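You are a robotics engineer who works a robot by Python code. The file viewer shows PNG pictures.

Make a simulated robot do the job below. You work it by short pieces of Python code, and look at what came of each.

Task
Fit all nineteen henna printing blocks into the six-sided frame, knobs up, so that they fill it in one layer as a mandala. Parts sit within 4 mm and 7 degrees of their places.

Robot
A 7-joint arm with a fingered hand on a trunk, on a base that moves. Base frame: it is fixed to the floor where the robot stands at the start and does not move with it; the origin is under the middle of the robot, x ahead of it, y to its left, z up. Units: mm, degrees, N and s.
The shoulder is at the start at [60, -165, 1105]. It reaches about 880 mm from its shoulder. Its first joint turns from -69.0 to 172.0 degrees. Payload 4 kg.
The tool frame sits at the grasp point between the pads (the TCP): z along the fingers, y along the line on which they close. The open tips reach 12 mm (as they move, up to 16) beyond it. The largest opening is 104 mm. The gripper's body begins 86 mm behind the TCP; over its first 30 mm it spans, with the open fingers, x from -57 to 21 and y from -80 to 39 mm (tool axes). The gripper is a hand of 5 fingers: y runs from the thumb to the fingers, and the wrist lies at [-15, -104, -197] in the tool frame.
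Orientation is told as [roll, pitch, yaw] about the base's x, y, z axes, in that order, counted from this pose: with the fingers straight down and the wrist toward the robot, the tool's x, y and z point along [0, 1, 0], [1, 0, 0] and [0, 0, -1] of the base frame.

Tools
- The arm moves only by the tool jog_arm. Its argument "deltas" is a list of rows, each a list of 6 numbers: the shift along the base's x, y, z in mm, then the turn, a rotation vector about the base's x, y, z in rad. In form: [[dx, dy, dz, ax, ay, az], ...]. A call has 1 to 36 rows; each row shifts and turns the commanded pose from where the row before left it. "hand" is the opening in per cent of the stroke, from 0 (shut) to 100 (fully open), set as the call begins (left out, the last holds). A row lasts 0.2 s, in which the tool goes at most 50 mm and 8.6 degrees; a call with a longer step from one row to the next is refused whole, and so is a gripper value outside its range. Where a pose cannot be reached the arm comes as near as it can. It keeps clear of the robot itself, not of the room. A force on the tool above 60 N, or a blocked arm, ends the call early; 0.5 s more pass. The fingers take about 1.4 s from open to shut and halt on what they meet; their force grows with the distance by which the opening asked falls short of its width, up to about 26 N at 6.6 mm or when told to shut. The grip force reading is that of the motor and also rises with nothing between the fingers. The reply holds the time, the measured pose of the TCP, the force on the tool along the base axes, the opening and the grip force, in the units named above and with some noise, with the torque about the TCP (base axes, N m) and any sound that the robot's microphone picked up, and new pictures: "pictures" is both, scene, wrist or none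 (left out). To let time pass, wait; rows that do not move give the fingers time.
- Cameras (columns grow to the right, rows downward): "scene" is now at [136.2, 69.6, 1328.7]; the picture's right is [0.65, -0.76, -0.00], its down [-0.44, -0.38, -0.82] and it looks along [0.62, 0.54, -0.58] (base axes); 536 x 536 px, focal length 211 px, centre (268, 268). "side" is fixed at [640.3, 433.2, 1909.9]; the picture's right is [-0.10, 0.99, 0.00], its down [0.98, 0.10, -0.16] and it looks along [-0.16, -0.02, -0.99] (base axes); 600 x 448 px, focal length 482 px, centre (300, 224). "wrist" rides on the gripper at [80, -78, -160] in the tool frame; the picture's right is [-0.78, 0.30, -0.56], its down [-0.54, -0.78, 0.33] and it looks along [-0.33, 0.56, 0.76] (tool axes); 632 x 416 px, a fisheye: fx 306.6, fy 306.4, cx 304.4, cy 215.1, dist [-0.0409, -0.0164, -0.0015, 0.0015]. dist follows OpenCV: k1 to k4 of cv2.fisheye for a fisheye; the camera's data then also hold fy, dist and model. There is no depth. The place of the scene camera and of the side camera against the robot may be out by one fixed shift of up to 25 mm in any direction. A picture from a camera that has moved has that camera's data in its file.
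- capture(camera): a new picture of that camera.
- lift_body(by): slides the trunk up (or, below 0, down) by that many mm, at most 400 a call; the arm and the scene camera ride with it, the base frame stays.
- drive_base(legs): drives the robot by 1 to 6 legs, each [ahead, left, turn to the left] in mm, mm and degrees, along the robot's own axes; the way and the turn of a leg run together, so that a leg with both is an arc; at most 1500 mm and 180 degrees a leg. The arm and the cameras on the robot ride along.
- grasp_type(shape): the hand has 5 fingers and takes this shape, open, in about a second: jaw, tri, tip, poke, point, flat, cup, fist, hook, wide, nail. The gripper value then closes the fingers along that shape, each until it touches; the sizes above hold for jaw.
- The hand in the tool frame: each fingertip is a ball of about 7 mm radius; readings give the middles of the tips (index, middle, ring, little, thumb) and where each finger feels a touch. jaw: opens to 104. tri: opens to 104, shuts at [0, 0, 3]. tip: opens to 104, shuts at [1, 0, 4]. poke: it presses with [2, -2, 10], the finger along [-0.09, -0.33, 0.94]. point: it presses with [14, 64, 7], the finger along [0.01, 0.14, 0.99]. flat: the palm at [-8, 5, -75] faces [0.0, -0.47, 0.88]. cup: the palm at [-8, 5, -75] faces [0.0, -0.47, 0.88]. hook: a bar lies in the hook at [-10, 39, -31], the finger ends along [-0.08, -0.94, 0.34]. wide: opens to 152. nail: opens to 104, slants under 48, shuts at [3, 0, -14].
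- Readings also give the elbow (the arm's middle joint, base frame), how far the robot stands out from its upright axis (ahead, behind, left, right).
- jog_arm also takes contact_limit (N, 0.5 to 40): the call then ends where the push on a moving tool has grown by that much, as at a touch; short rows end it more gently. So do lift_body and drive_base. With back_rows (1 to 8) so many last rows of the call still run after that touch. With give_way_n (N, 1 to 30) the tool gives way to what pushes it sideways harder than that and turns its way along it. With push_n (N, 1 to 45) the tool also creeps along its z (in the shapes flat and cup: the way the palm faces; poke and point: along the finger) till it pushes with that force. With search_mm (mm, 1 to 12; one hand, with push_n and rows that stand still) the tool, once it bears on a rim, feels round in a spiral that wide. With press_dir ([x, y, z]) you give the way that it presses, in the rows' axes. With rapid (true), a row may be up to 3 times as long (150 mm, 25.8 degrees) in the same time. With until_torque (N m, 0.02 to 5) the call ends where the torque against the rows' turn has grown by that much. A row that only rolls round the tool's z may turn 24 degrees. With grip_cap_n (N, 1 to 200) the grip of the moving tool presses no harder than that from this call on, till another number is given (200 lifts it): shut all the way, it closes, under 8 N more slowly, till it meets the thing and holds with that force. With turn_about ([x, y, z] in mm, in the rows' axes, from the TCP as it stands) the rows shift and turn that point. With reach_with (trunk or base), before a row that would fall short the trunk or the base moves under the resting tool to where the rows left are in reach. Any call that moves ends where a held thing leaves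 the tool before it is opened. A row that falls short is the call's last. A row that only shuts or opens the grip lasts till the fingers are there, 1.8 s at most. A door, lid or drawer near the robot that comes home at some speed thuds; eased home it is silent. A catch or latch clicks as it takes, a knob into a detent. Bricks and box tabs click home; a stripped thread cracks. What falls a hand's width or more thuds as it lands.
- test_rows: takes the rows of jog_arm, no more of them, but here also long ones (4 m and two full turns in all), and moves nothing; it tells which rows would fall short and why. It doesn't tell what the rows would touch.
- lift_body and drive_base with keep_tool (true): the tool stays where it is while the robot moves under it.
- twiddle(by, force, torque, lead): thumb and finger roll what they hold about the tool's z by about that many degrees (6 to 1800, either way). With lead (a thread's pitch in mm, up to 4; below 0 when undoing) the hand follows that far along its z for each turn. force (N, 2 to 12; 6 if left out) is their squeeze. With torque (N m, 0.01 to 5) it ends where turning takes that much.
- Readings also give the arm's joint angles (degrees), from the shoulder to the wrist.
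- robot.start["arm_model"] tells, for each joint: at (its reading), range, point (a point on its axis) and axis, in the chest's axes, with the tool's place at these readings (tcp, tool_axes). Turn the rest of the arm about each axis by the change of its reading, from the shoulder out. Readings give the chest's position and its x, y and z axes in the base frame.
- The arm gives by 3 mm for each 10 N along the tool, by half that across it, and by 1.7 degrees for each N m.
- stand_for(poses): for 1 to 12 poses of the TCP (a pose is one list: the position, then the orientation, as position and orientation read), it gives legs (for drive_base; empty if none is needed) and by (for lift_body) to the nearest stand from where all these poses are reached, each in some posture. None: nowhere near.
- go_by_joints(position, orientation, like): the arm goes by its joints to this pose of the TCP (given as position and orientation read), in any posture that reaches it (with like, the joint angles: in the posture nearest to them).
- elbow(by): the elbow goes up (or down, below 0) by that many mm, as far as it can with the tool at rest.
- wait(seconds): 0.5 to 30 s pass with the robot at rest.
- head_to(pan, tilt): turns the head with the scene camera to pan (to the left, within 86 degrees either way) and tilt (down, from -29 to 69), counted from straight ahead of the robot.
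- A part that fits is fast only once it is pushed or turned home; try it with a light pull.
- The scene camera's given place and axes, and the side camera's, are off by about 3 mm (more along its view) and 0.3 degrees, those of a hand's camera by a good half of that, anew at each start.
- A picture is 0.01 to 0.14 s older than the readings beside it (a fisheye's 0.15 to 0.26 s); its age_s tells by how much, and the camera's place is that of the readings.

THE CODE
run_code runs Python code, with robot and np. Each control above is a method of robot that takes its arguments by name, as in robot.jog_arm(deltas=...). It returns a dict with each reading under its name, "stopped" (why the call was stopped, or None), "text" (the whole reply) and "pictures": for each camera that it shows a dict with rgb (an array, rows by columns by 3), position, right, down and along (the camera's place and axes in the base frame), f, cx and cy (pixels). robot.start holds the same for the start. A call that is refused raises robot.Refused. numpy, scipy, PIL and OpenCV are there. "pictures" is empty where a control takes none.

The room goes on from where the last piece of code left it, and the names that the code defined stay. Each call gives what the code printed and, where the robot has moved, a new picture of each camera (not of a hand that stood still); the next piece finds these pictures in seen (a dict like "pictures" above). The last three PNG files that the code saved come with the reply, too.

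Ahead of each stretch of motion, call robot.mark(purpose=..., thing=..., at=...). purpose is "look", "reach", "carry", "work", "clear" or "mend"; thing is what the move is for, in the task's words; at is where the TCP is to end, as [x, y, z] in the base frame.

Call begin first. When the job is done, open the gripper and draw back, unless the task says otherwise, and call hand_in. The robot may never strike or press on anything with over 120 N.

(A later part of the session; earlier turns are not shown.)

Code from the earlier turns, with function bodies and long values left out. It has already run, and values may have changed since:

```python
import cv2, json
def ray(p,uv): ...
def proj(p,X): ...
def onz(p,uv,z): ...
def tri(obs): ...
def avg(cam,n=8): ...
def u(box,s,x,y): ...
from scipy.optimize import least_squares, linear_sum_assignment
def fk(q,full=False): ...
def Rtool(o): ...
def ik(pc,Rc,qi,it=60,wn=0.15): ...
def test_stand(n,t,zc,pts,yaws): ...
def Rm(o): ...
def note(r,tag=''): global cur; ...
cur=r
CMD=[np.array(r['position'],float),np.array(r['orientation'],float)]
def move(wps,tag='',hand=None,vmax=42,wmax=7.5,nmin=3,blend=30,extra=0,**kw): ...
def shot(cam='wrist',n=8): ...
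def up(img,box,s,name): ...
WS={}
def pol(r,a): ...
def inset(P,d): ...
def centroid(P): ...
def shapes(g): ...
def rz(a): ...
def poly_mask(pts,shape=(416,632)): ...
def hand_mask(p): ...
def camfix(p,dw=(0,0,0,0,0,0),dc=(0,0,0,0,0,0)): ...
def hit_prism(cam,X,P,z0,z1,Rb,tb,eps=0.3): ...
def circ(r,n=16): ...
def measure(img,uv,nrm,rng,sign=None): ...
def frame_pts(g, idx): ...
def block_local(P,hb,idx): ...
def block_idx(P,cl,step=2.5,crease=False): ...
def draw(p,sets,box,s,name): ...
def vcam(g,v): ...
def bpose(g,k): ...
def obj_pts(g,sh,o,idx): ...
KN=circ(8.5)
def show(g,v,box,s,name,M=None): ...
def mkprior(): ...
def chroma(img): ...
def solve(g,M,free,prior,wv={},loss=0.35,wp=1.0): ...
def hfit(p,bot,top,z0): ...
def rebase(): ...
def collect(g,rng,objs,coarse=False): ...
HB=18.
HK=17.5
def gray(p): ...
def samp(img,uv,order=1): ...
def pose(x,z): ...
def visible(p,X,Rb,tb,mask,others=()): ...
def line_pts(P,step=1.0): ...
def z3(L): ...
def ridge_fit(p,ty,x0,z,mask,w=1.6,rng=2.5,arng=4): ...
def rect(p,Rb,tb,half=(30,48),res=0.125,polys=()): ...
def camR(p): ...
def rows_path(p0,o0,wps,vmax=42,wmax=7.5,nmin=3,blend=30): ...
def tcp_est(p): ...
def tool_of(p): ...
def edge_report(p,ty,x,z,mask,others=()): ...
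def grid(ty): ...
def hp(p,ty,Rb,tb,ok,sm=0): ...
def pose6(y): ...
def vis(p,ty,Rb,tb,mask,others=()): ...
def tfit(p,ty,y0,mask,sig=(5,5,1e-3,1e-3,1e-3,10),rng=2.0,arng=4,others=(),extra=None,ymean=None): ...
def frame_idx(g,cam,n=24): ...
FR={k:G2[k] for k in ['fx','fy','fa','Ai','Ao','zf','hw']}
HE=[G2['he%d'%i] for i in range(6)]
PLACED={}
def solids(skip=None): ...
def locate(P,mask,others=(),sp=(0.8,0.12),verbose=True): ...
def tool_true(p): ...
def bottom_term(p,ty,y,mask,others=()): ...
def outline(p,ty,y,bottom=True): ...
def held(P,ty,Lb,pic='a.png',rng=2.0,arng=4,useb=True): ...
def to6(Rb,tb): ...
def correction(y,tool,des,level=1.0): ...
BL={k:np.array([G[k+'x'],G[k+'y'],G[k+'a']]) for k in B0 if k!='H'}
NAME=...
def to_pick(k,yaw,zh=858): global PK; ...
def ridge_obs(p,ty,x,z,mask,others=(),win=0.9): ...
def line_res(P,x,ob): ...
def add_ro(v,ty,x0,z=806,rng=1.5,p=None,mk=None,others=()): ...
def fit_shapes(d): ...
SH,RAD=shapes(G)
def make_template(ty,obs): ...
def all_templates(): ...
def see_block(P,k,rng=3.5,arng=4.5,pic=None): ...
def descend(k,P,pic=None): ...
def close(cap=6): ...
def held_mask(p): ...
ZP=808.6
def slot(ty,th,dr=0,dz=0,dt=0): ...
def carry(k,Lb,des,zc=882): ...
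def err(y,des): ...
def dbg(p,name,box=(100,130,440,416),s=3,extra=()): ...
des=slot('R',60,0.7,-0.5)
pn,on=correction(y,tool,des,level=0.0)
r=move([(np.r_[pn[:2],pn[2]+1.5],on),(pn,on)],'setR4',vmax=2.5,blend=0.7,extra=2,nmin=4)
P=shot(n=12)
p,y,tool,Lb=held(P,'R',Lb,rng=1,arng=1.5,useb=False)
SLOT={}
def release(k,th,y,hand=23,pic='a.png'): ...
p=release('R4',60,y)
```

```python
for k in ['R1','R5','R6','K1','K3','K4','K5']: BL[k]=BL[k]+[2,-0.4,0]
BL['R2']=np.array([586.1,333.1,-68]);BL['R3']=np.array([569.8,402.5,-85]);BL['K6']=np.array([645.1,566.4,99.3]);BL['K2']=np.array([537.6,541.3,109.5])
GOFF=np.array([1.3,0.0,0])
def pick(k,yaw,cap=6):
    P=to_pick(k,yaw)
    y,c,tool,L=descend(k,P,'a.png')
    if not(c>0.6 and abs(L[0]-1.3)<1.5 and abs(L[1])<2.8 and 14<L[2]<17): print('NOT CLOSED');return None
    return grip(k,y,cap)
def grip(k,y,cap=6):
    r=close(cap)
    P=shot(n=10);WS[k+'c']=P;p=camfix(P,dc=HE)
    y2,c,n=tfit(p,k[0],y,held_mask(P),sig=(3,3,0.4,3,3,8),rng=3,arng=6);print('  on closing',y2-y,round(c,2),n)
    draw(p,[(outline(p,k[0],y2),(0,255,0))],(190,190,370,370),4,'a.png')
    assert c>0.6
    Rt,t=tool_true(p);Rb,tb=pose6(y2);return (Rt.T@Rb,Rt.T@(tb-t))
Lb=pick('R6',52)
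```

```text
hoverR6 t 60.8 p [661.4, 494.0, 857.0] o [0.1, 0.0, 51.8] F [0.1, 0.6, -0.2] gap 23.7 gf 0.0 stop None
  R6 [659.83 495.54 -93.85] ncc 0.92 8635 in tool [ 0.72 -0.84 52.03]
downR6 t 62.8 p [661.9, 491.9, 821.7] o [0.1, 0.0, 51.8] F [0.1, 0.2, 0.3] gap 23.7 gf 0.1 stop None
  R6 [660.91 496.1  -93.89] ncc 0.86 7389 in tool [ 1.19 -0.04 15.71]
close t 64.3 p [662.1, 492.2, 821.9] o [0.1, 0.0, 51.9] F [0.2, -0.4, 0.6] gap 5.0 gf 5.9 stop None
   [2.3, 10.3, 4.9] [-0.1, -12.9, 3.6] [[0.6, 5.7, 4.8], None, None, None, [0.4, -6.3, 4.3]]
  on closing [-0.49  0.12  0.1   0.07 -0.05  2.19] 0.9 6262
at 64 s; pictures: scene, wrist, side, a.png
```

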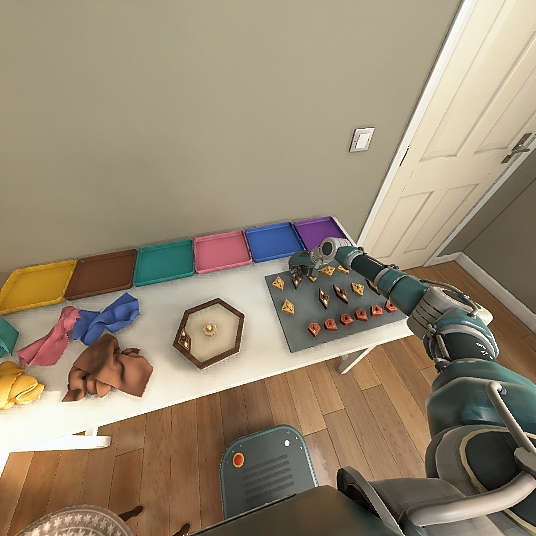

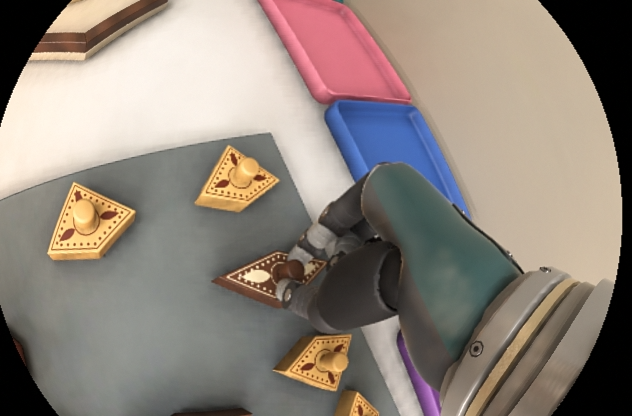

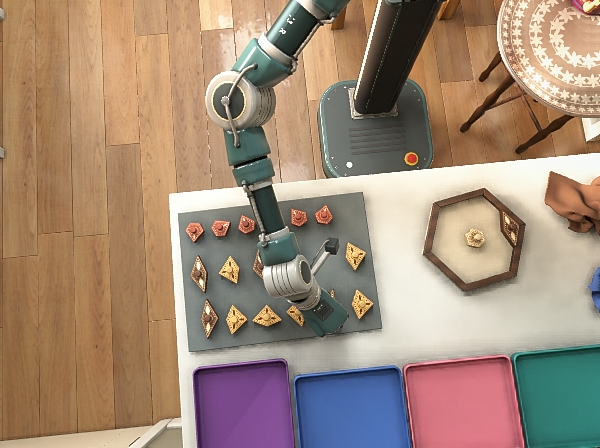

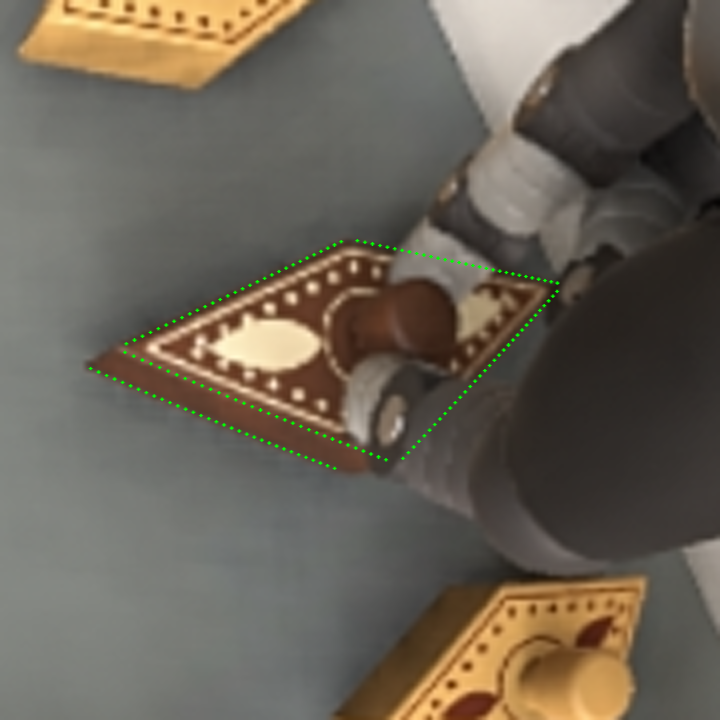

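```python
def locate(P,mask,others=(),sp=(0.9,0.12),verbose=True,marks=True,extra=()):
    """camera against the frame's edges and the placed blocks"""
    p0=camfix(P,dc=HE);gray(p0);d=np.zeros(6);H,Wd=mask.shape;sg=np.array([sp[0]]*3+[sp[1]]*3)
    md=cv2.dilate(mask.astype(np.uint8),np.ones((7,7),np.uint8))>0;LM=[];seenb={}
    for it,rng in enumerate((3,1.5,1.0)):
        p=camfix(p0,dw=d);idx=frame_idx(FR,p['position'],30);X=frame_pts(FR,idx);i2=idx.copy();i2[:,-1]+=0.01
        uv=proj(p,X);t=proj(p,frame_pts(FR,i2))-uv;t/=np.linalg.norm(t,axis=1)[:,None];n=np.stack([-t[:,1],t[:,0]],1)
        ok=(uv[:,0]>5)&(uv[:,0]<Wd-6)&(uv[:,1]>5)&(uv[:,1]<H-6)
        ok[ok]&=~md[uv[ok,1].round().astype(int),uv[ok,0].round().astype(int)]
        for Pp,z0,z1,R2,t2 in others: ok&=~hit_prism(p['position'],X,Pp,z0,z1,R2,t2,-3)
        for Pp,z0,z1,R2,t2 in others:
            if z0<0:
                for f in (0.03,0.06): ok&=~((idx[:,1]==0)&hit_prism(p['position'],X+(X-p['position'])*f,Pp,z0,z1,R2,t2,-2))
        off,st=measure(P['rgb'],uv[ok],n[ok],rng);gd=st>5
        Xo=X[ok][gd];no=n[ok][gd];uo=(uv[ok]+n[ok]*off[:,None])[gd]
        if it==1 and marks:
            for k,y in PLACED.items():
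                oth=[o for o in others if not(np.allclose(o[4],y[:3])) and not (o[1]<0 and abs(o[4][2]-ZP)<1)]
                yy,c,nn_=tfit(p,k[0],y,mask,rng=1.0,arng=1.5 if k[0] in 'KR' else 2,others=oth)
                if c>0.6 and nn_>1200:
                    okk=vis(p,k[0],*pose6(yy),mask,oth);Lg=grid(k[0])[0][okk];Lg=z3(Lg[::len(Lg)//4][:4])
                    Rb,tb=pose6(yy);R2,t2=pose6(y);LM.append((k,Lg@R2.T+t2,proj(p,Lg@Rb.T+tb),Lg,min(1,nn_/3500)));seenb[k]=(c,nn_)
        def res(d):
            q=camfix(p0,dw=d);e=((proj(q,Xo)-uo)*no).sum(1);out=[np.sign(e)*np.sqrt(np.log1p((e/0.3)**2))*0.7,d/sg]
            for k,Xk,uk,Lg,w in LM:
                e=(proj(q,Xk)-uk).ravel();out.append(w*np.sign(e)*np.sqrt(np.log1p((e/0.4)**2))*0.8)
            return np.concatenate(out)
        s=least_squares(res,d);d=s.x
    p=camfix(p0,dw=d);e=((proj(p,Xo)-uo)*no).sum(1);p['now']={}
    for k,Xk,uk,Lg,w in LM:
        y=PLACED[k];f=lambda x:(proj(p,Lg@rz(x[2]).T+[x[0],x[1],y[2]])-uk).ravel()
        x=least_squares(f,y[[0,1,5]]).x;p['now'][k]=(x,w)
    if verbose: print('  cam',d,'n',len(e),'mad %.2f'%np.median(np.abs(e)),' '.join('%s%s'%(k,np.round(v[0]-PLACED[k][[0,1,5]],1)) for k,v in p['now'].items()))
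    p['dbg']=(proj(p,Xo),uo)
    return p
def held(P,ty,Lb,pic='a.png',rng=2.0,arng=4,useb=True,th=None):
    mk=held_mask(P);p=camfix(P,dc=HE);Rt,t=tool_true(p);Rh,th_=Rt@Lb[0],t+Rt@Lb[1]
    p=locate(P,mk,solids()+[(SH[ty],-HB,0.001,Rh,th_+[0,0,1.01] if abs(th_[2]-ZP)<1 else th_),(KN,0,HK,Rh,th_)]);Rt,t=tool_true(p)
    y0=to6(Rt@Lb[0],t+Rt@Lb[1]);oth=[o for o in solids() if o[1]==0]
    y,c,n=tfit(p,ty,y0,mk,sig=(3,3,0.3,2,2,8),rng=rng,arng=arng,others=oth);s='  held %s ncc %.2f n %d'%(y,c,n)
    f,uo=bottom_term(p,ty,y,mk,solids()) if useb else (None,None)
    if f is not None:
        y,c,n=tfit(p,ty,y,mk,sig=(3,3,0.3,2,2,8),rng=0,extra=f,ymean=y0,others=oth);s+=' +bottom %s %d'%(y,len(uo))
    Rb,tb=pose6(y);Ln=(Rt.T@Rb,Rt.T@(tb-t));print(s,'in tool',Ln[1])
    assert c>0.6
    if pic: dbg(p,pic,extra=[(outline(p,ty,y,useb),(0,255,0))])
    return p,y,(Rt,t),Ln
def lower(k,th,dr,dz=2.0,dt=0,level=0.7,tag='p1'):
    global p,y,tool,Lb
    pn,on=correction(y,tool,slot(k[0],th,dr,dz,dt),level=level)
    r=move([(np.r_[pn[:2],CMD[0][2]-0.25*(CMD[0][2]-pn[2])],on),(pn,on)],'low'+k,vmax=5,blend=2,extra=2,contact_limit=3)
    P=shot(n=12);WS[k+tag]=P
    p,y,tool,Lb=held(P,k[0],Lb,rng=1,arng=1.5,useb=False)
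    return err(y,slot(k[0],th))
def seat(k,th,dr,dz=-0.4,dt=0,tag='p2'):
    global p,y,tool,Lb
    pn,on=correction(y,tool,slot(k[0],th,dr,dz,dt),level=0.0)
    r=move([(np.r_[pn[:2],min(pn[2]+1.5,CMD[0][2])],on),(pn,on)],'set'+k,vmax=2.5,blend=0.7,extra=2,nmin=4);print('  mean F',r.get('mean force'))
    P=shot(n=12);WS[k+tag]=P
    p,y,tool,Lb=held(P,k[0],Lb,rng=1,arng=1.5,useb=False)
    return err(y,slot(k[0],th))
P=carry('R6',Lb,slot('R',180,-3,17))
p,y,tool,Lb=held(P,'R',Lb,'b.png');e=err(y,slot('R',180))
e=lower('R6',180,-1.8)
```

```text
place yaw 16.0
carryR6 t 67.9 p [419.6, 750.3, 840.4] o [-0.2, 0.2, 16.1] F [0.0, 0.0, 0.4] gap 4.5 gf 6.3 stop None
  cam [-1.01 -0.25 -0.17 -0.07  0.04 -0.05] n 225 mad 0.10 H[0.1 0.1 0.1] R4[ 0.   0.3 -0.2]
  held [ 418.43  751.67  824.55   -0.61    0.11 -127.82] ncc 0.89 n 6264 +bottom [ 418.4   751.69  824.61   -0.92    0.41 -127.81] 32 in tool [ 1.9  -0.95 15.79]
  ERR radial -4.93 tang -1.89 z 16.01 tilt -0.9 0.4 yaw -0.30
  shift [ -0.48  -3.8  -14.02] turn [ 0.64 -0.29  0.3 ]
lowR6 t 70.1 p [418.5, 744.6, 824.6] o [0.2, -0.5, 16.2] F [0.1, 0.0, -0.9] gap 4.6 gf 5.7 stop None
  cam [-1.    0.94 -0.07 -0.05  0.08 -0.08] n 209 mad 0.09 H[0.1 0.1 0.2] R4[-0.   0.2 -0.1]
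  held [ 417.58  747.75  809.92   -0.01   -0.14 -129.21] ncc 0.90 n 6317 in tool [ 2.18 -0.83 15.81]
  ERR radial -1.31 tang -0.15 z 1.32 tilt -0.0 -0.1 yaw -1.69
at 70 s; pictures: scene, wrist, side, b.png, a.png
```

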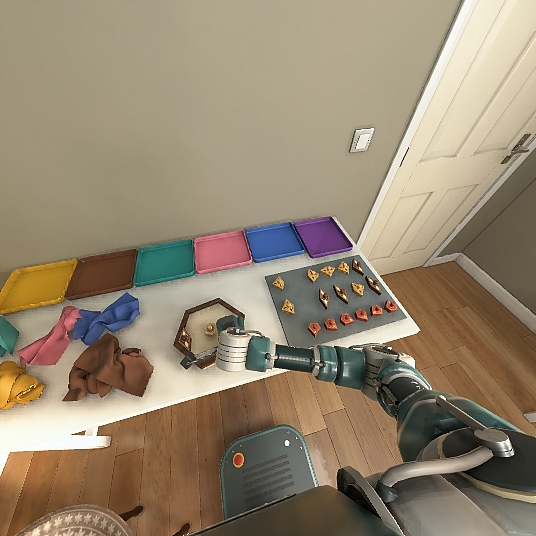

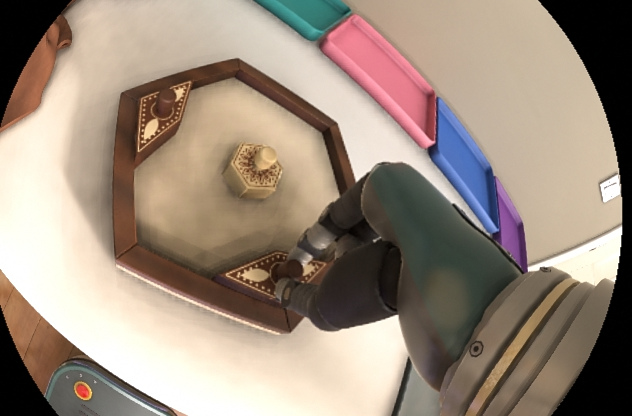

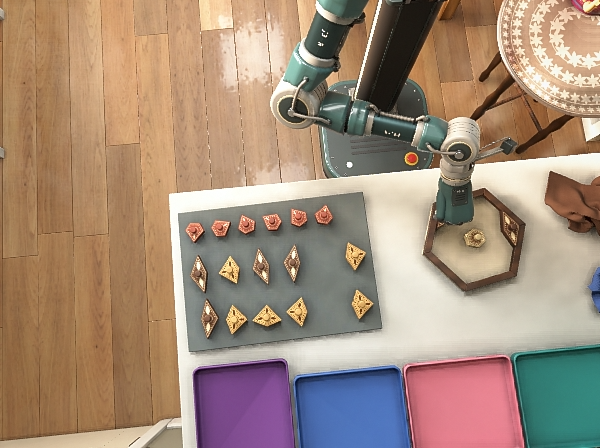

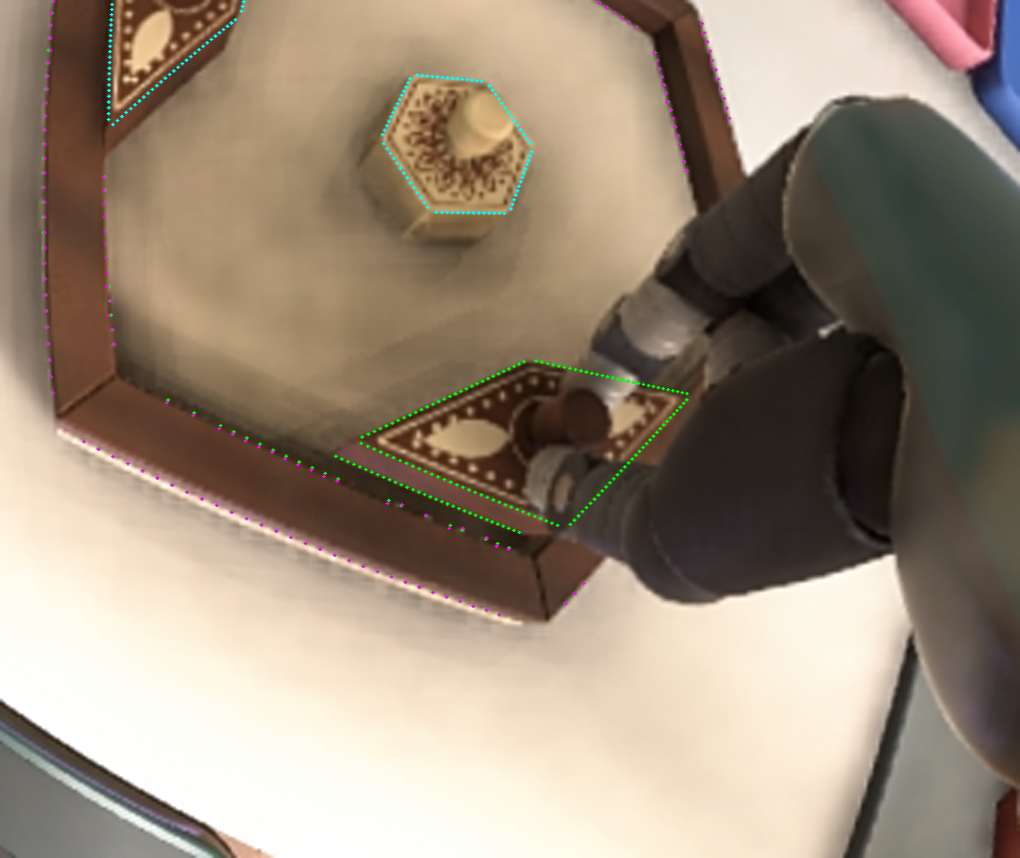

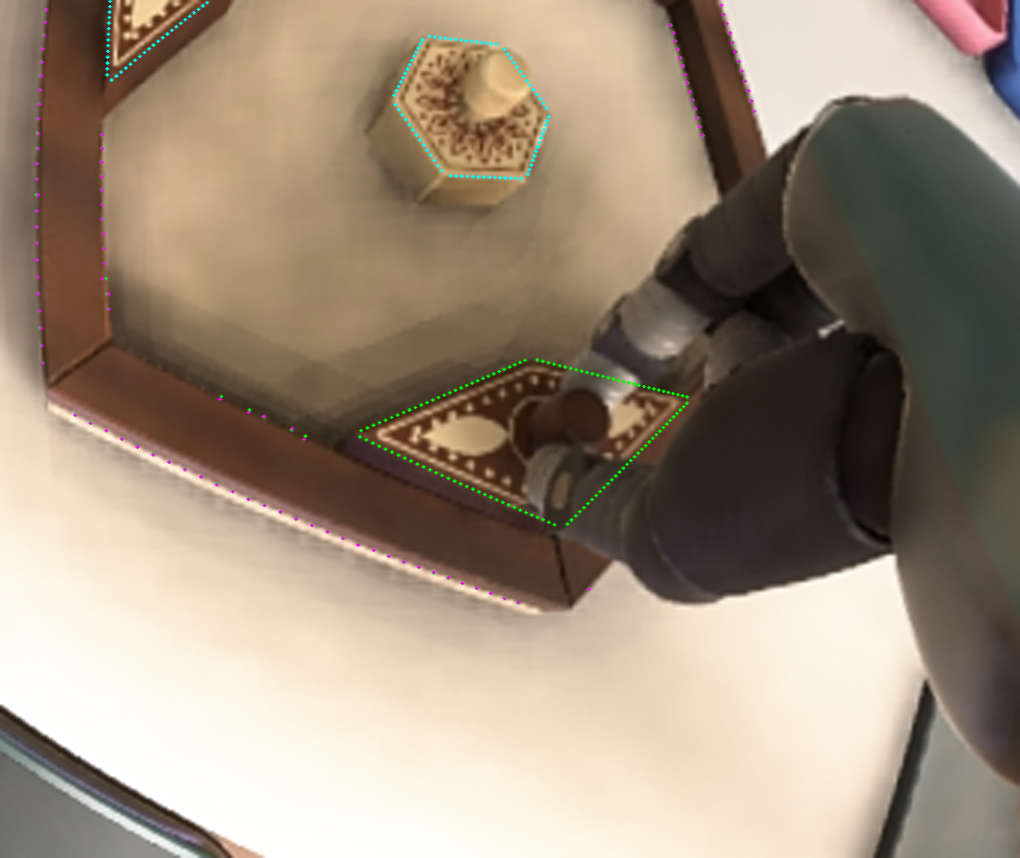

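```python
e=seat('R6',180,0.7)
if abs(e[0]-0.4)<0.6 and abs(e[1])<0.7 and abs(e[5])<1.0 and e[2]<0.9:
    p=release('R6',180,y,pic='b.png')
```

```text
shift [-1.05 -1.64 -1.72] turn [-0.    0.    1.69]
setR6 t 71.4 p [418.2, 744.0, 823.4] o [0.3, -0.2, 18.1] F [-0.3, 0.8, 1.5] gap 4.6 gf 5.9 stop None
  mean F [0.03, -0.03, 1.01]
  cam [-0.03 -0.05 -1.12 -0.06  0.11 -0.05] n 214 mad 0.10 H[0.2 0.1 0. ] R4[ 0.   0.2 -0.2]
  held [ 416.6   746.26  808.68    0.69   -0.52 -127.52] ncc 0.89 n 6325 in tool [ 2.23 -0.68 15.81]
  ERR radial 0.47 tang -0.02 z 0.08 tilt 0.7 -0.5 yaw -0.00
open t 73.1 p [418.3, 744.0, 822.9] o [0.3, -0.2, 18.1] F [0.2, -0.3, -0.2] gap 25.1 gf 0.0 stop None
  cam [-0.06  0.04 -1.18 -0.06  0.1  -0.07] n 213 mad 0.09 H[0.1 0.1 0.2] R4[ 0.   0.2 -0.2]
  released [ 416.61  746.3  -127.54] 0.89 6785
  ERR radial 0.43 tang -0.03 z 0.00 tilt 0.0 0.0 yaw -0.03
at 73 s; pictures: scene, wrist, side, a.png, b.png
```

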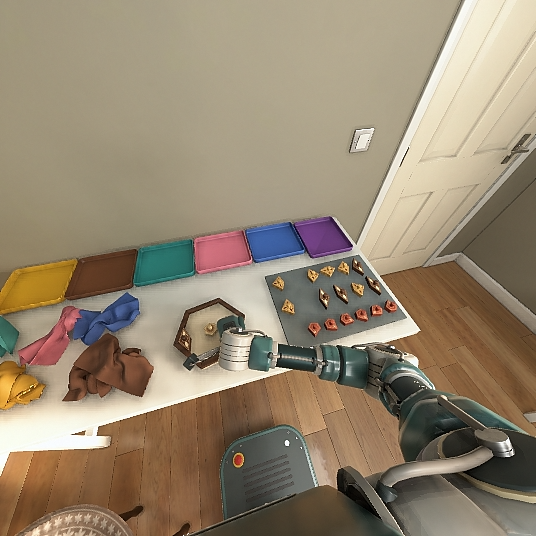

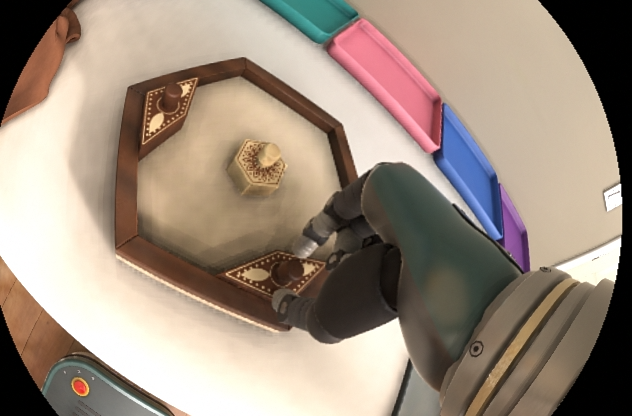

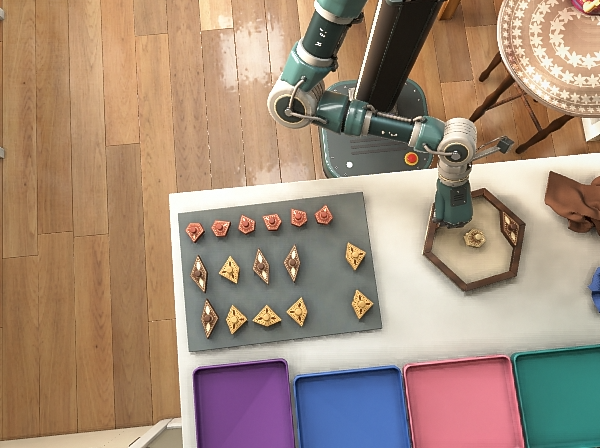

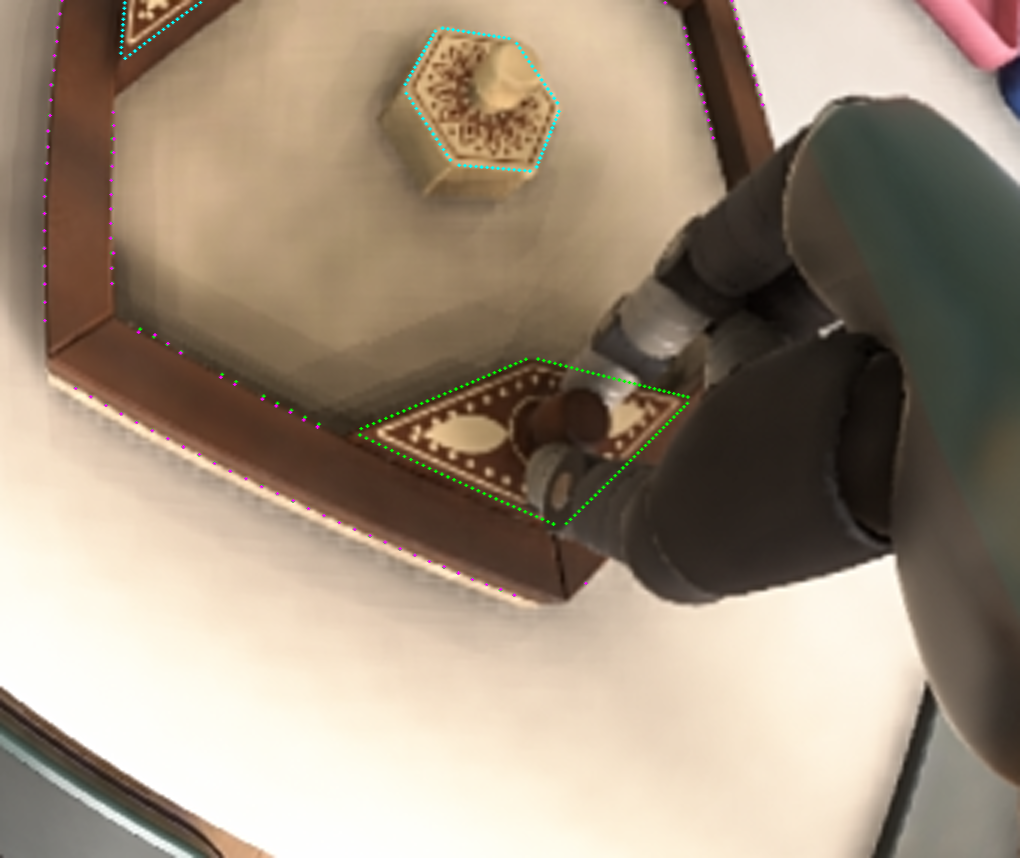

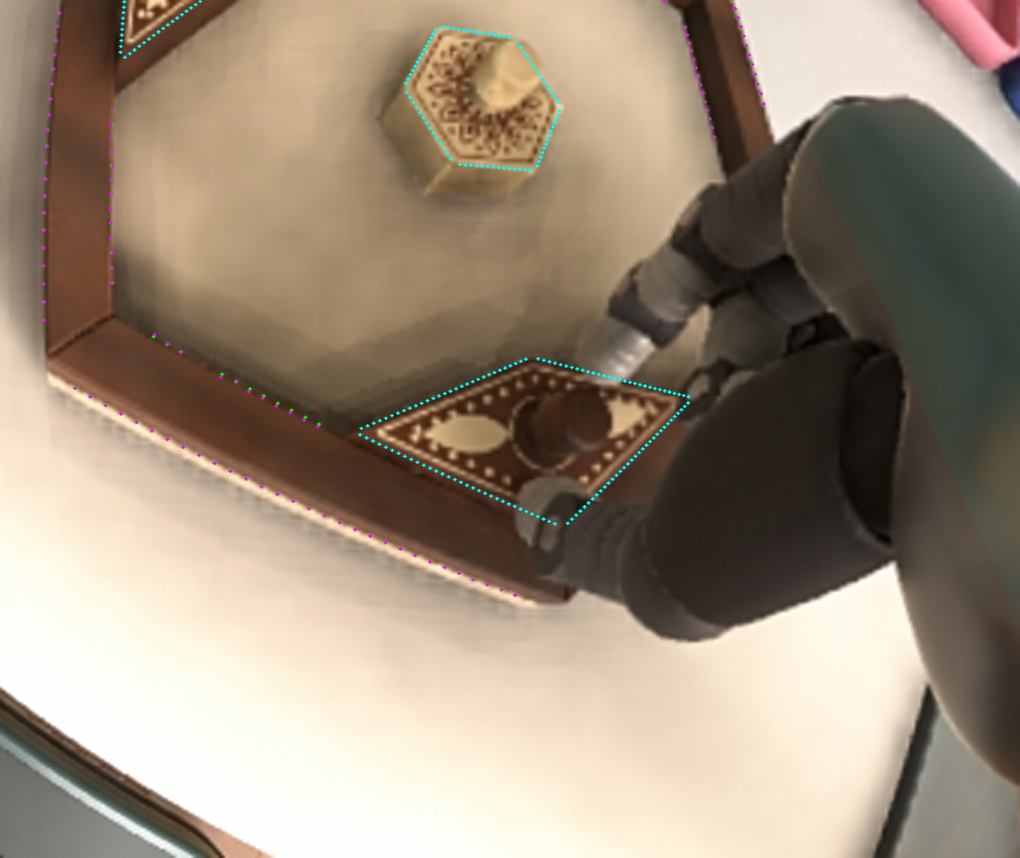

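```python
PLACED['H'][:2]=[467.62,813.25];PLACED['H'][5]=-8.5;PLACED['R4'][1]+=0.15;PLACED['R4'][5]-=0.15
def bring(k,th,dr,dz=22):
    global p,y,tool,Lb
    P=carry(k,Lb,slot(k[0],th,dr,dz))
    p,y,tool,Lb=held(P,k[0],Lb,'b.png');return err(y,slot(k[0],th))
Lb=pick('R3',27)
if Lb is not None: e=bring('R3',240,-2)
```

```text
hoverR3 t 76.7 p [569.8, 403.5, 855.8] o [-0.2, 0.0, 26.8] F [0.6, 0.5, -0.3] gap 24.6 gf 0.1 stop None
  R3 [569.77 402.78 -84.95] ncc 0.93 8357 in tool [ 0.38 -1.76 50.18]
downR3 t 78.6 p [568.3, 400.6, 820.6] o [-0.2, 0.0, 26.8] F [0.8, 0.9, -0.5] gap 24.6 gf 0.1 stop None
  R3 [569.8  402.49 -84.79] ncc 0.88 5380 in tool [ 1.62  0.41 15.59]
close t 80.1 p [568.6, 400.2, 820.8] o [-0.2, 0.0, 26.8] F [-0.5, -0.3, -0.1] gap 7.0 gf 4.2 stop None
   [2.9, 9.8, 4.1] [0.2, -13.9, 2.6] [[2.4, 4.3, 5.2], None, None, None, [1.9, -9.1, 3.1]]
  on closing [-2.89  0.09  0.2   0.21  0.01 -0.03] 0.9 5030
  place yaw 44.1
carryR3 t 83.5 p [504.7, 738.5, 844.4] o [0.0, -0.1, 44.2] F [-1.2, -0.1, 0.5] gap 3.8 gf 2.6 stop None
  cam [ 0.37  0.18 -0.71 -0.03  0.1  -0.05] n 228 mad 0.08 H[-0.   0.2  0. ] R4[-0.2  0.3 -0. ] R6[-0.   0.1  0. ]
  held [499.35 739.26 830.07  -1.76   2.83 -71.11] ncc 0.90 n 5211 +bottom [499.53 739.25 830.03  -2.87   1.8  -71.08] 28 in tool [ 3.84 -3.32 15.68]
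  ERR radial -3.66 tang 0.64 z 21.43 tilt -2.9 1.8 yaw -3.56
at 84 s; pictures: scene, wrist, side, a.png, b.png
```

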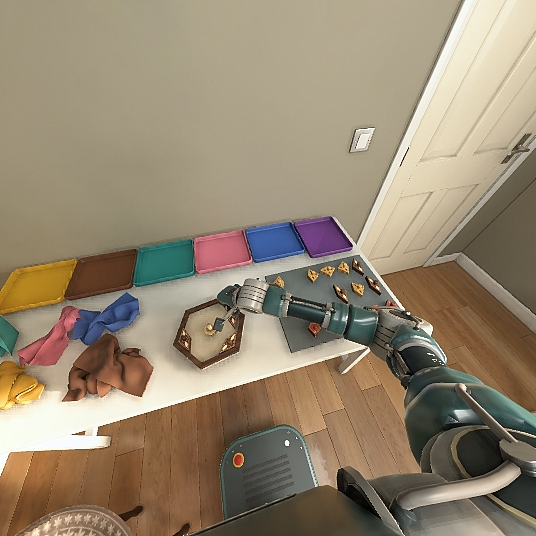

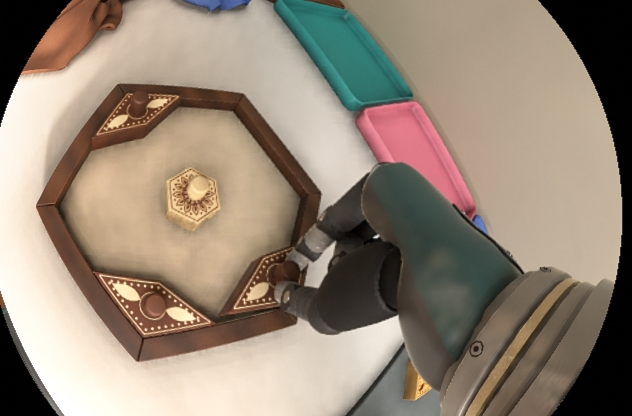

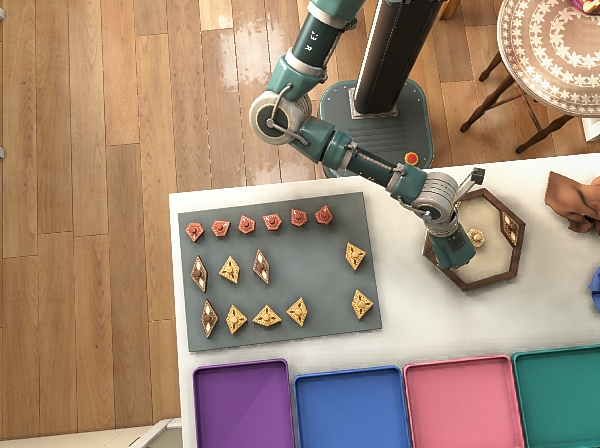

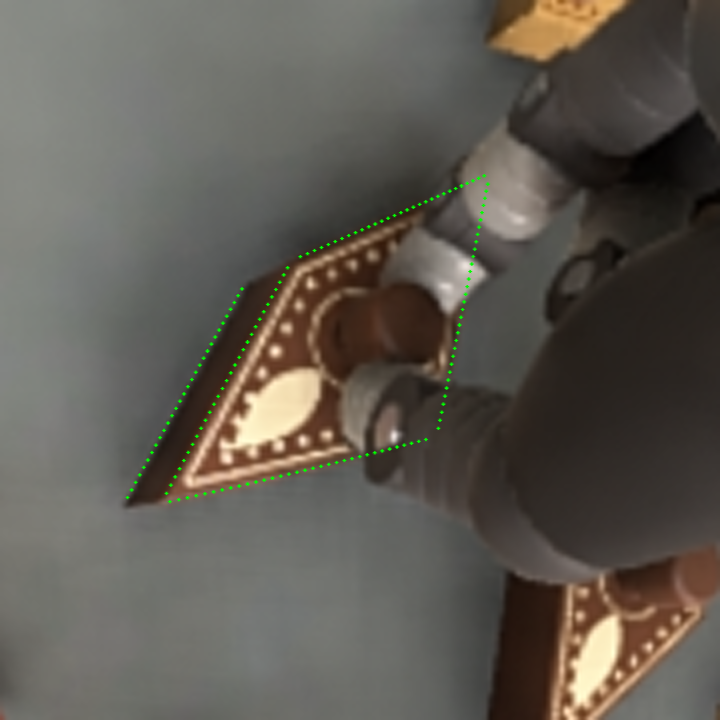

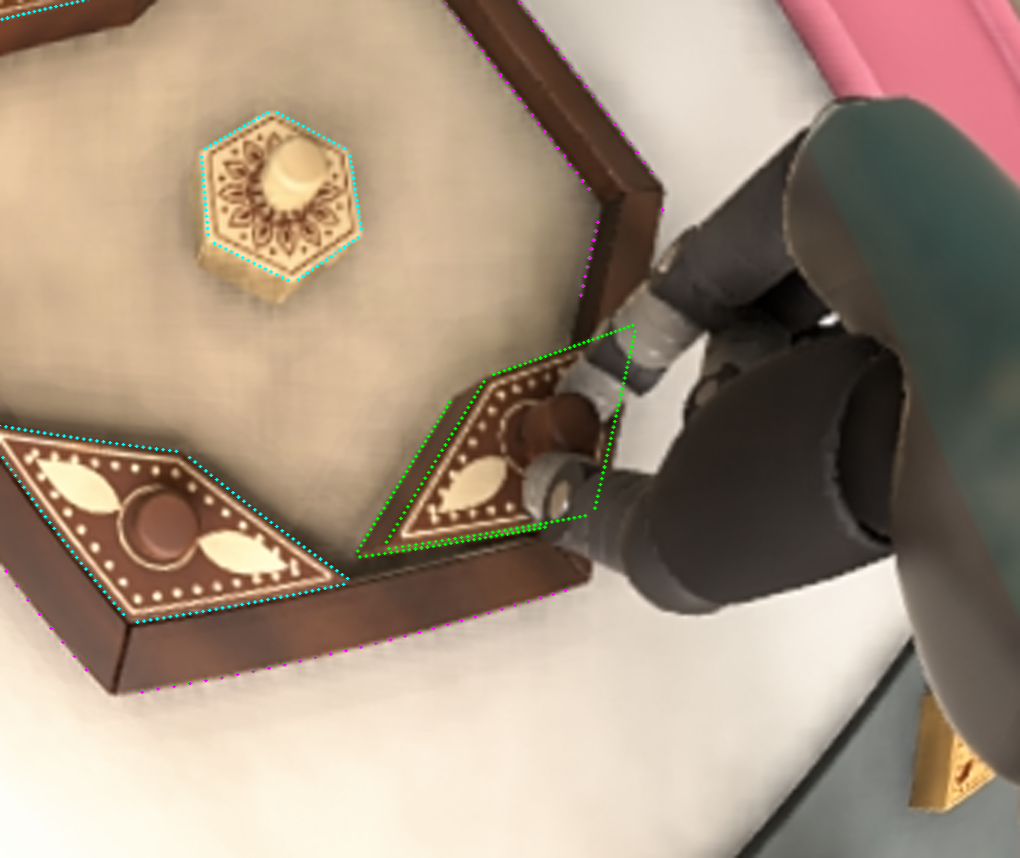

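```python
print(cur['fingertips'][0],cur['fingertips'][4],cur.get('touch'))
e=lower('R3',240,-2.2,dz=2.5,dt=0.5,level=0.9)
print(cur['fingertips'][0],cur['fingertips'][4],cur.get('touch'))
```

```text
[1.3, 9.5, 4.9] [0.2, -13.9, 2.6] [[1.7, 3.8, 5.2], None, None, None, [2.1, -9.2, 4.1]]
  shift [  0.05  -1.83 -18.83] turn [ 2.64 -1.52  3.56]
lowR3 t 85.7 p [504.6, 734.3, 826.9] o [0.9, -2.8, 47.6] F [0.3, -0.5, 0.1] gap 3.8 gf 3.2 stop None
  cam [ 0.19 -0.26  0.08 -0.06  0.03 -0.04] n 221 mad 0.08 H[-0.   0.2  0. ] R4[-0.2  0.4 -0. ] R6[-0.   0.2  0. ]
  held [499.09 736.57 811.31   0.04   1.15 -67.56] ncc 0.90 n 5205 in tool [ 3.93 -3.42 15.69]
  ERR radial -1.36 tang -0.79 z 2.71 tilt 0.0 1.2 yaw -0.04
[1.3, 9.5, 4.9] [0.2, -13.9, 2.6] [[2.4, 3.2, 4.3], None, None, None, [2.8, -8.7, 4.8]]
at 86 s; pictures: scene, wrist, side, a.png
```

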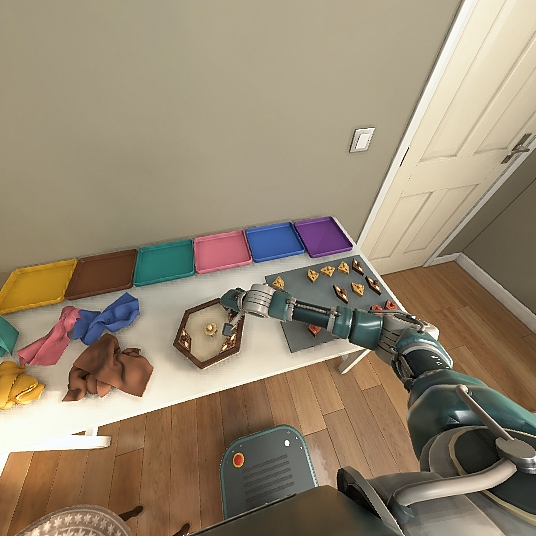

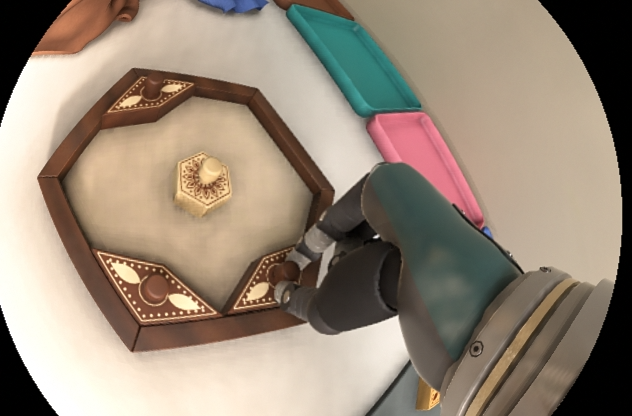

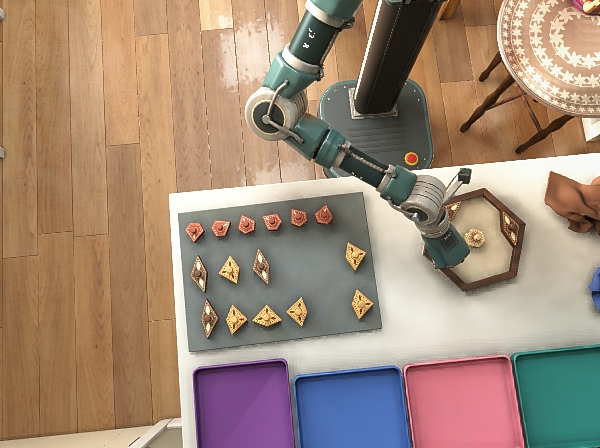

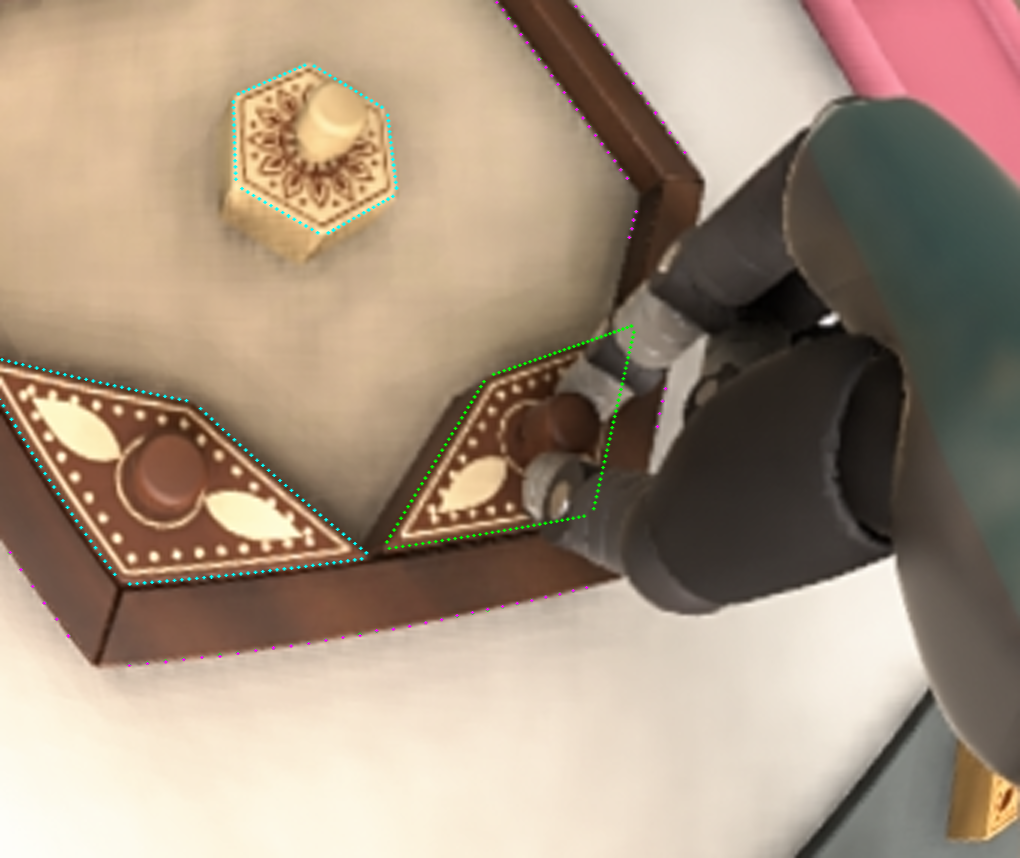

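```python
def finish(k,th,dr,dt=0,tol=(0.6,0.7,1.0),hand=23):
    global p
    e=seat(k,th,dr,dt=dt)
    if abs(e[0]-dr+0.2)<tol[0] and abs(e[1]-dt)<tol[1] and abs(e[5])<tol[2] and e[2]<0.9:
        p=release(k,th,y,hand=hand,pic='a.png');return True
    print('NOT RELEASED');return False
finish('R3',240,0.7)
```

```text
shift [ 1.52 -1.6  -3.11] turn [ 0.   -0.    0.04]
setR3 t 87.0 p [505.8, 735.1, 824.4] o [0.7, -2.9, 47.6] F [0.2, -0.4, 2.5] gap 3.8 gf 3.4 stop None
  mean F [-0.16, -0.3, 1.59]
  cam [ 0.47  0.67 -0.81  0.    0.02  0.01] n 223 mad 0.09 H[-0.   0.3  0.1] R4[-0.2  0.4 -0. ] R6[-0.   0.2  0.1]
  held [500.56 736.23 808.97   0.88   0.53 -67.4 ] ncc 0.91 n 5202 in tool [ 3.91 -3.12 15.67]
  ERR radial -0.48 tang 0.44 z 0.37 tilt 0.9 0.5 yaw 0.11
NOT RELEASED
at 87 s; pictures: scene, wrist, side, a.png
```

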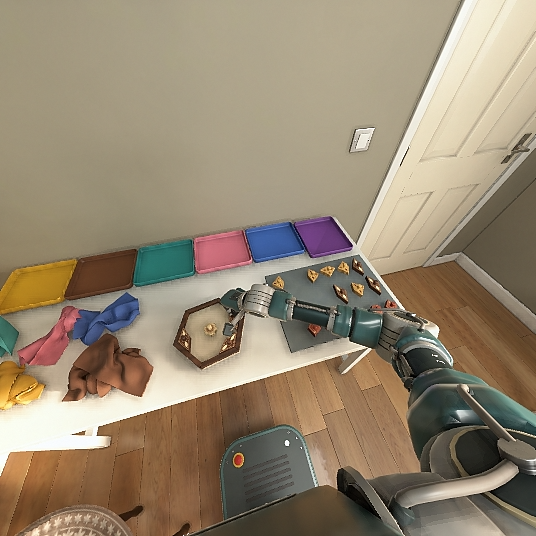

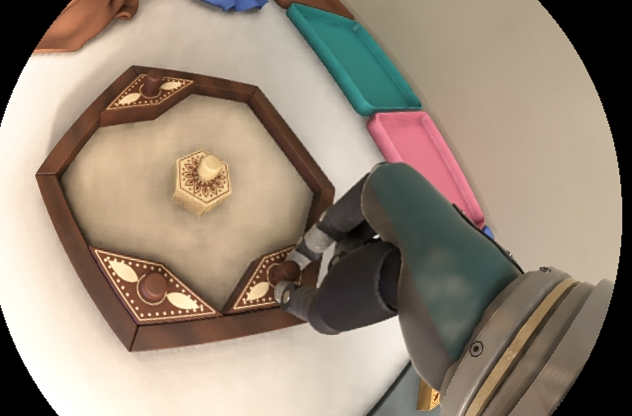

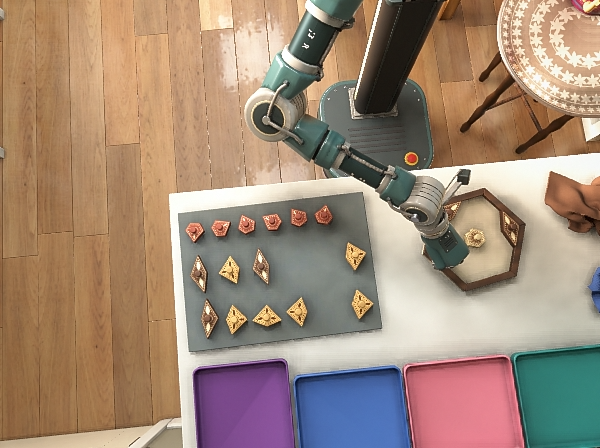

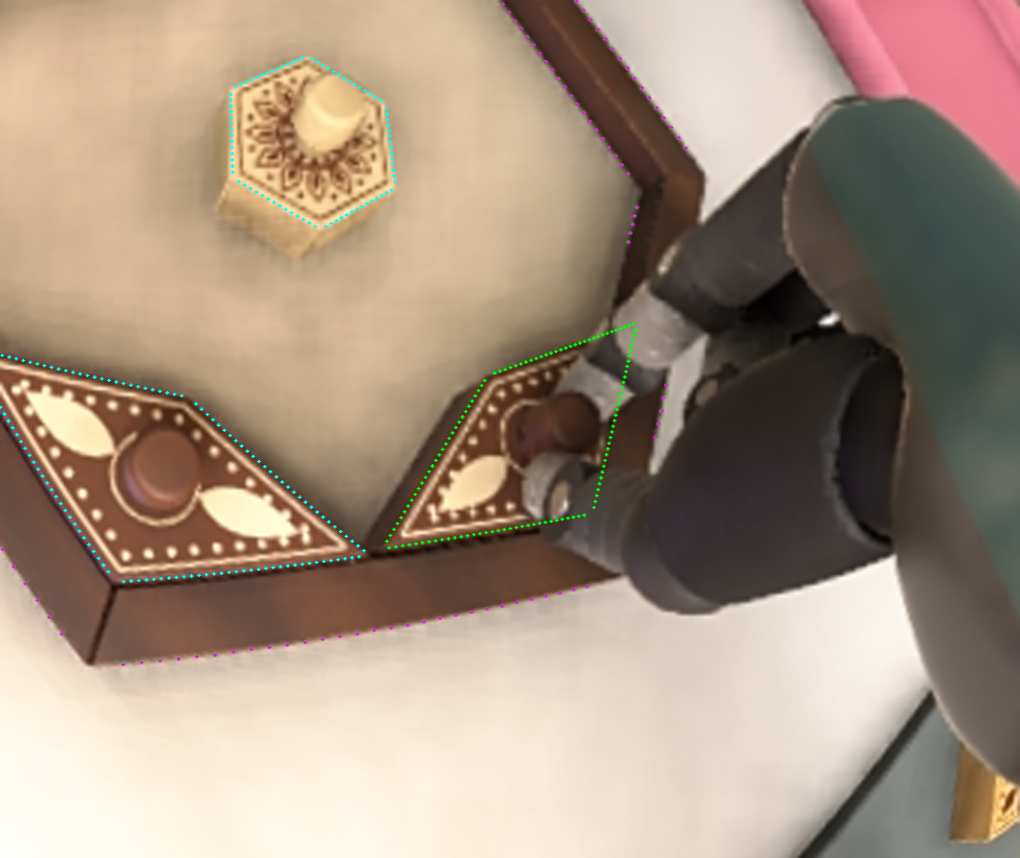

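```python
def nudge(k,th,dr,dt=0,dz=0.2,tag='p3'):
    global p,y,tool,Lb
    des=slot(k[0],th,dr,0,dt);des[2]=y[2]+dz
    pn,on=correction(y,tool,des,level=0.0)
    r=move([(pn,on)],'home'+k,vmax=2.5,extra=2,nmin=3);print('  mean F',r.get('mean force'))
    P=shot(n=12);WS[k+tag]=P
    p,y,tool,Lb=held(P,k[0],Lb,rng=1,arng=1.5,useb=False)
    return err(y,slot(k[0],th))
e=nudge('R3',240,0.8)
if e[0]>-0.1 and abs(e[1])<0.7 and abs(e[5])<1: p=release('R3',240,y)
```

```text
shift [ 0.08 -1.36  0.2 ] turn [-0.    0.   -0.11]
time: 88.4
position: [506.5, 731.5, 823.7]
orientation: [0.8, -2.8, 47.7]
ft_force: [0.2, 0.2, -1.0]
mean force: [-0.1, 0.32, 0.18]
ft_torque: [0.01, -0.02, 0.0]
finger_gap: 2.1
gripper_force: 4.4
shape: tip
fingertips: [[1.7, 3.1, 3.4], [-8.7, -3.8, -53.7], [-25.3, -5.4, -61.2], [-37.3, -6.8, -67.1], [0.4, -8.9, 1.8]]
joint angles: [35.0, 34.6, -66.3, 98.4, 28.8, -47.6, 27.7]
elbow: [303.7, 348.3, 1060.3]
joints allow a turn about the tool's z of: [130.0, -190.0]
trunk travel left (down, up): [-789.0, 121.0]
robot x, y, heading: [9.8, 635.8, 11.7]
stands out: [557.0, 240.0, 240.0, 421.0]
chest position: [12.4, 636.0, 1293.9]
chest axes: [[0.9792, 0.2027, -0.0022], [-0.2027, 0.9792, 0.0021], [0.0026, -0.0017, 1.0]]
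head pan, tilt: [-15.1, 50.0]
stopped in row 5: the held thing left the tool; the commanded pose is now the measured one
homeR3 t 88.4 p [506.5, 731.5, 823.7] o [0.8, -2.8, 47.7] F [0.2, 0.2, -1.0] gap 2.1 gf 4.4 stop stopped in row 5: the held thing left the tool; the commanded pose is now the measured one
  mean F [-0.1, 0.32, 0.18]
  cam [ 1.21  0.85 -0.79 -0.06 -0.    0.01] n 227 mad 0.08 H[-0.   0.2 -0. ] R4[-0.2  0.4  0. ] R6[-0.   0.3 -0.5]
  held [500.18 732.7  808.41   0.51   0.48 -64.93] ncc 0.10 n 5585 in tool [ 3.29 -4.39 15.53]
Traceback (most recent call last):
  File "code49", line 10, in <module>
    e=nudge('R3',240,0.8)
  File "code49", line 8, in nudge
    p,y,tool,Lb=held(P,k[0],Lb,rng=1,arng=1.5,useb=False)
                ~~~~^^^^^^^^^^^^^^^^^^^^^^^^^^^^^^^^^^^^^
  File "code44", line 46, in held
    assert c>0.6
           ^^^^^
AssertionError
at 88 s; pictures: scene, wrist, side
```

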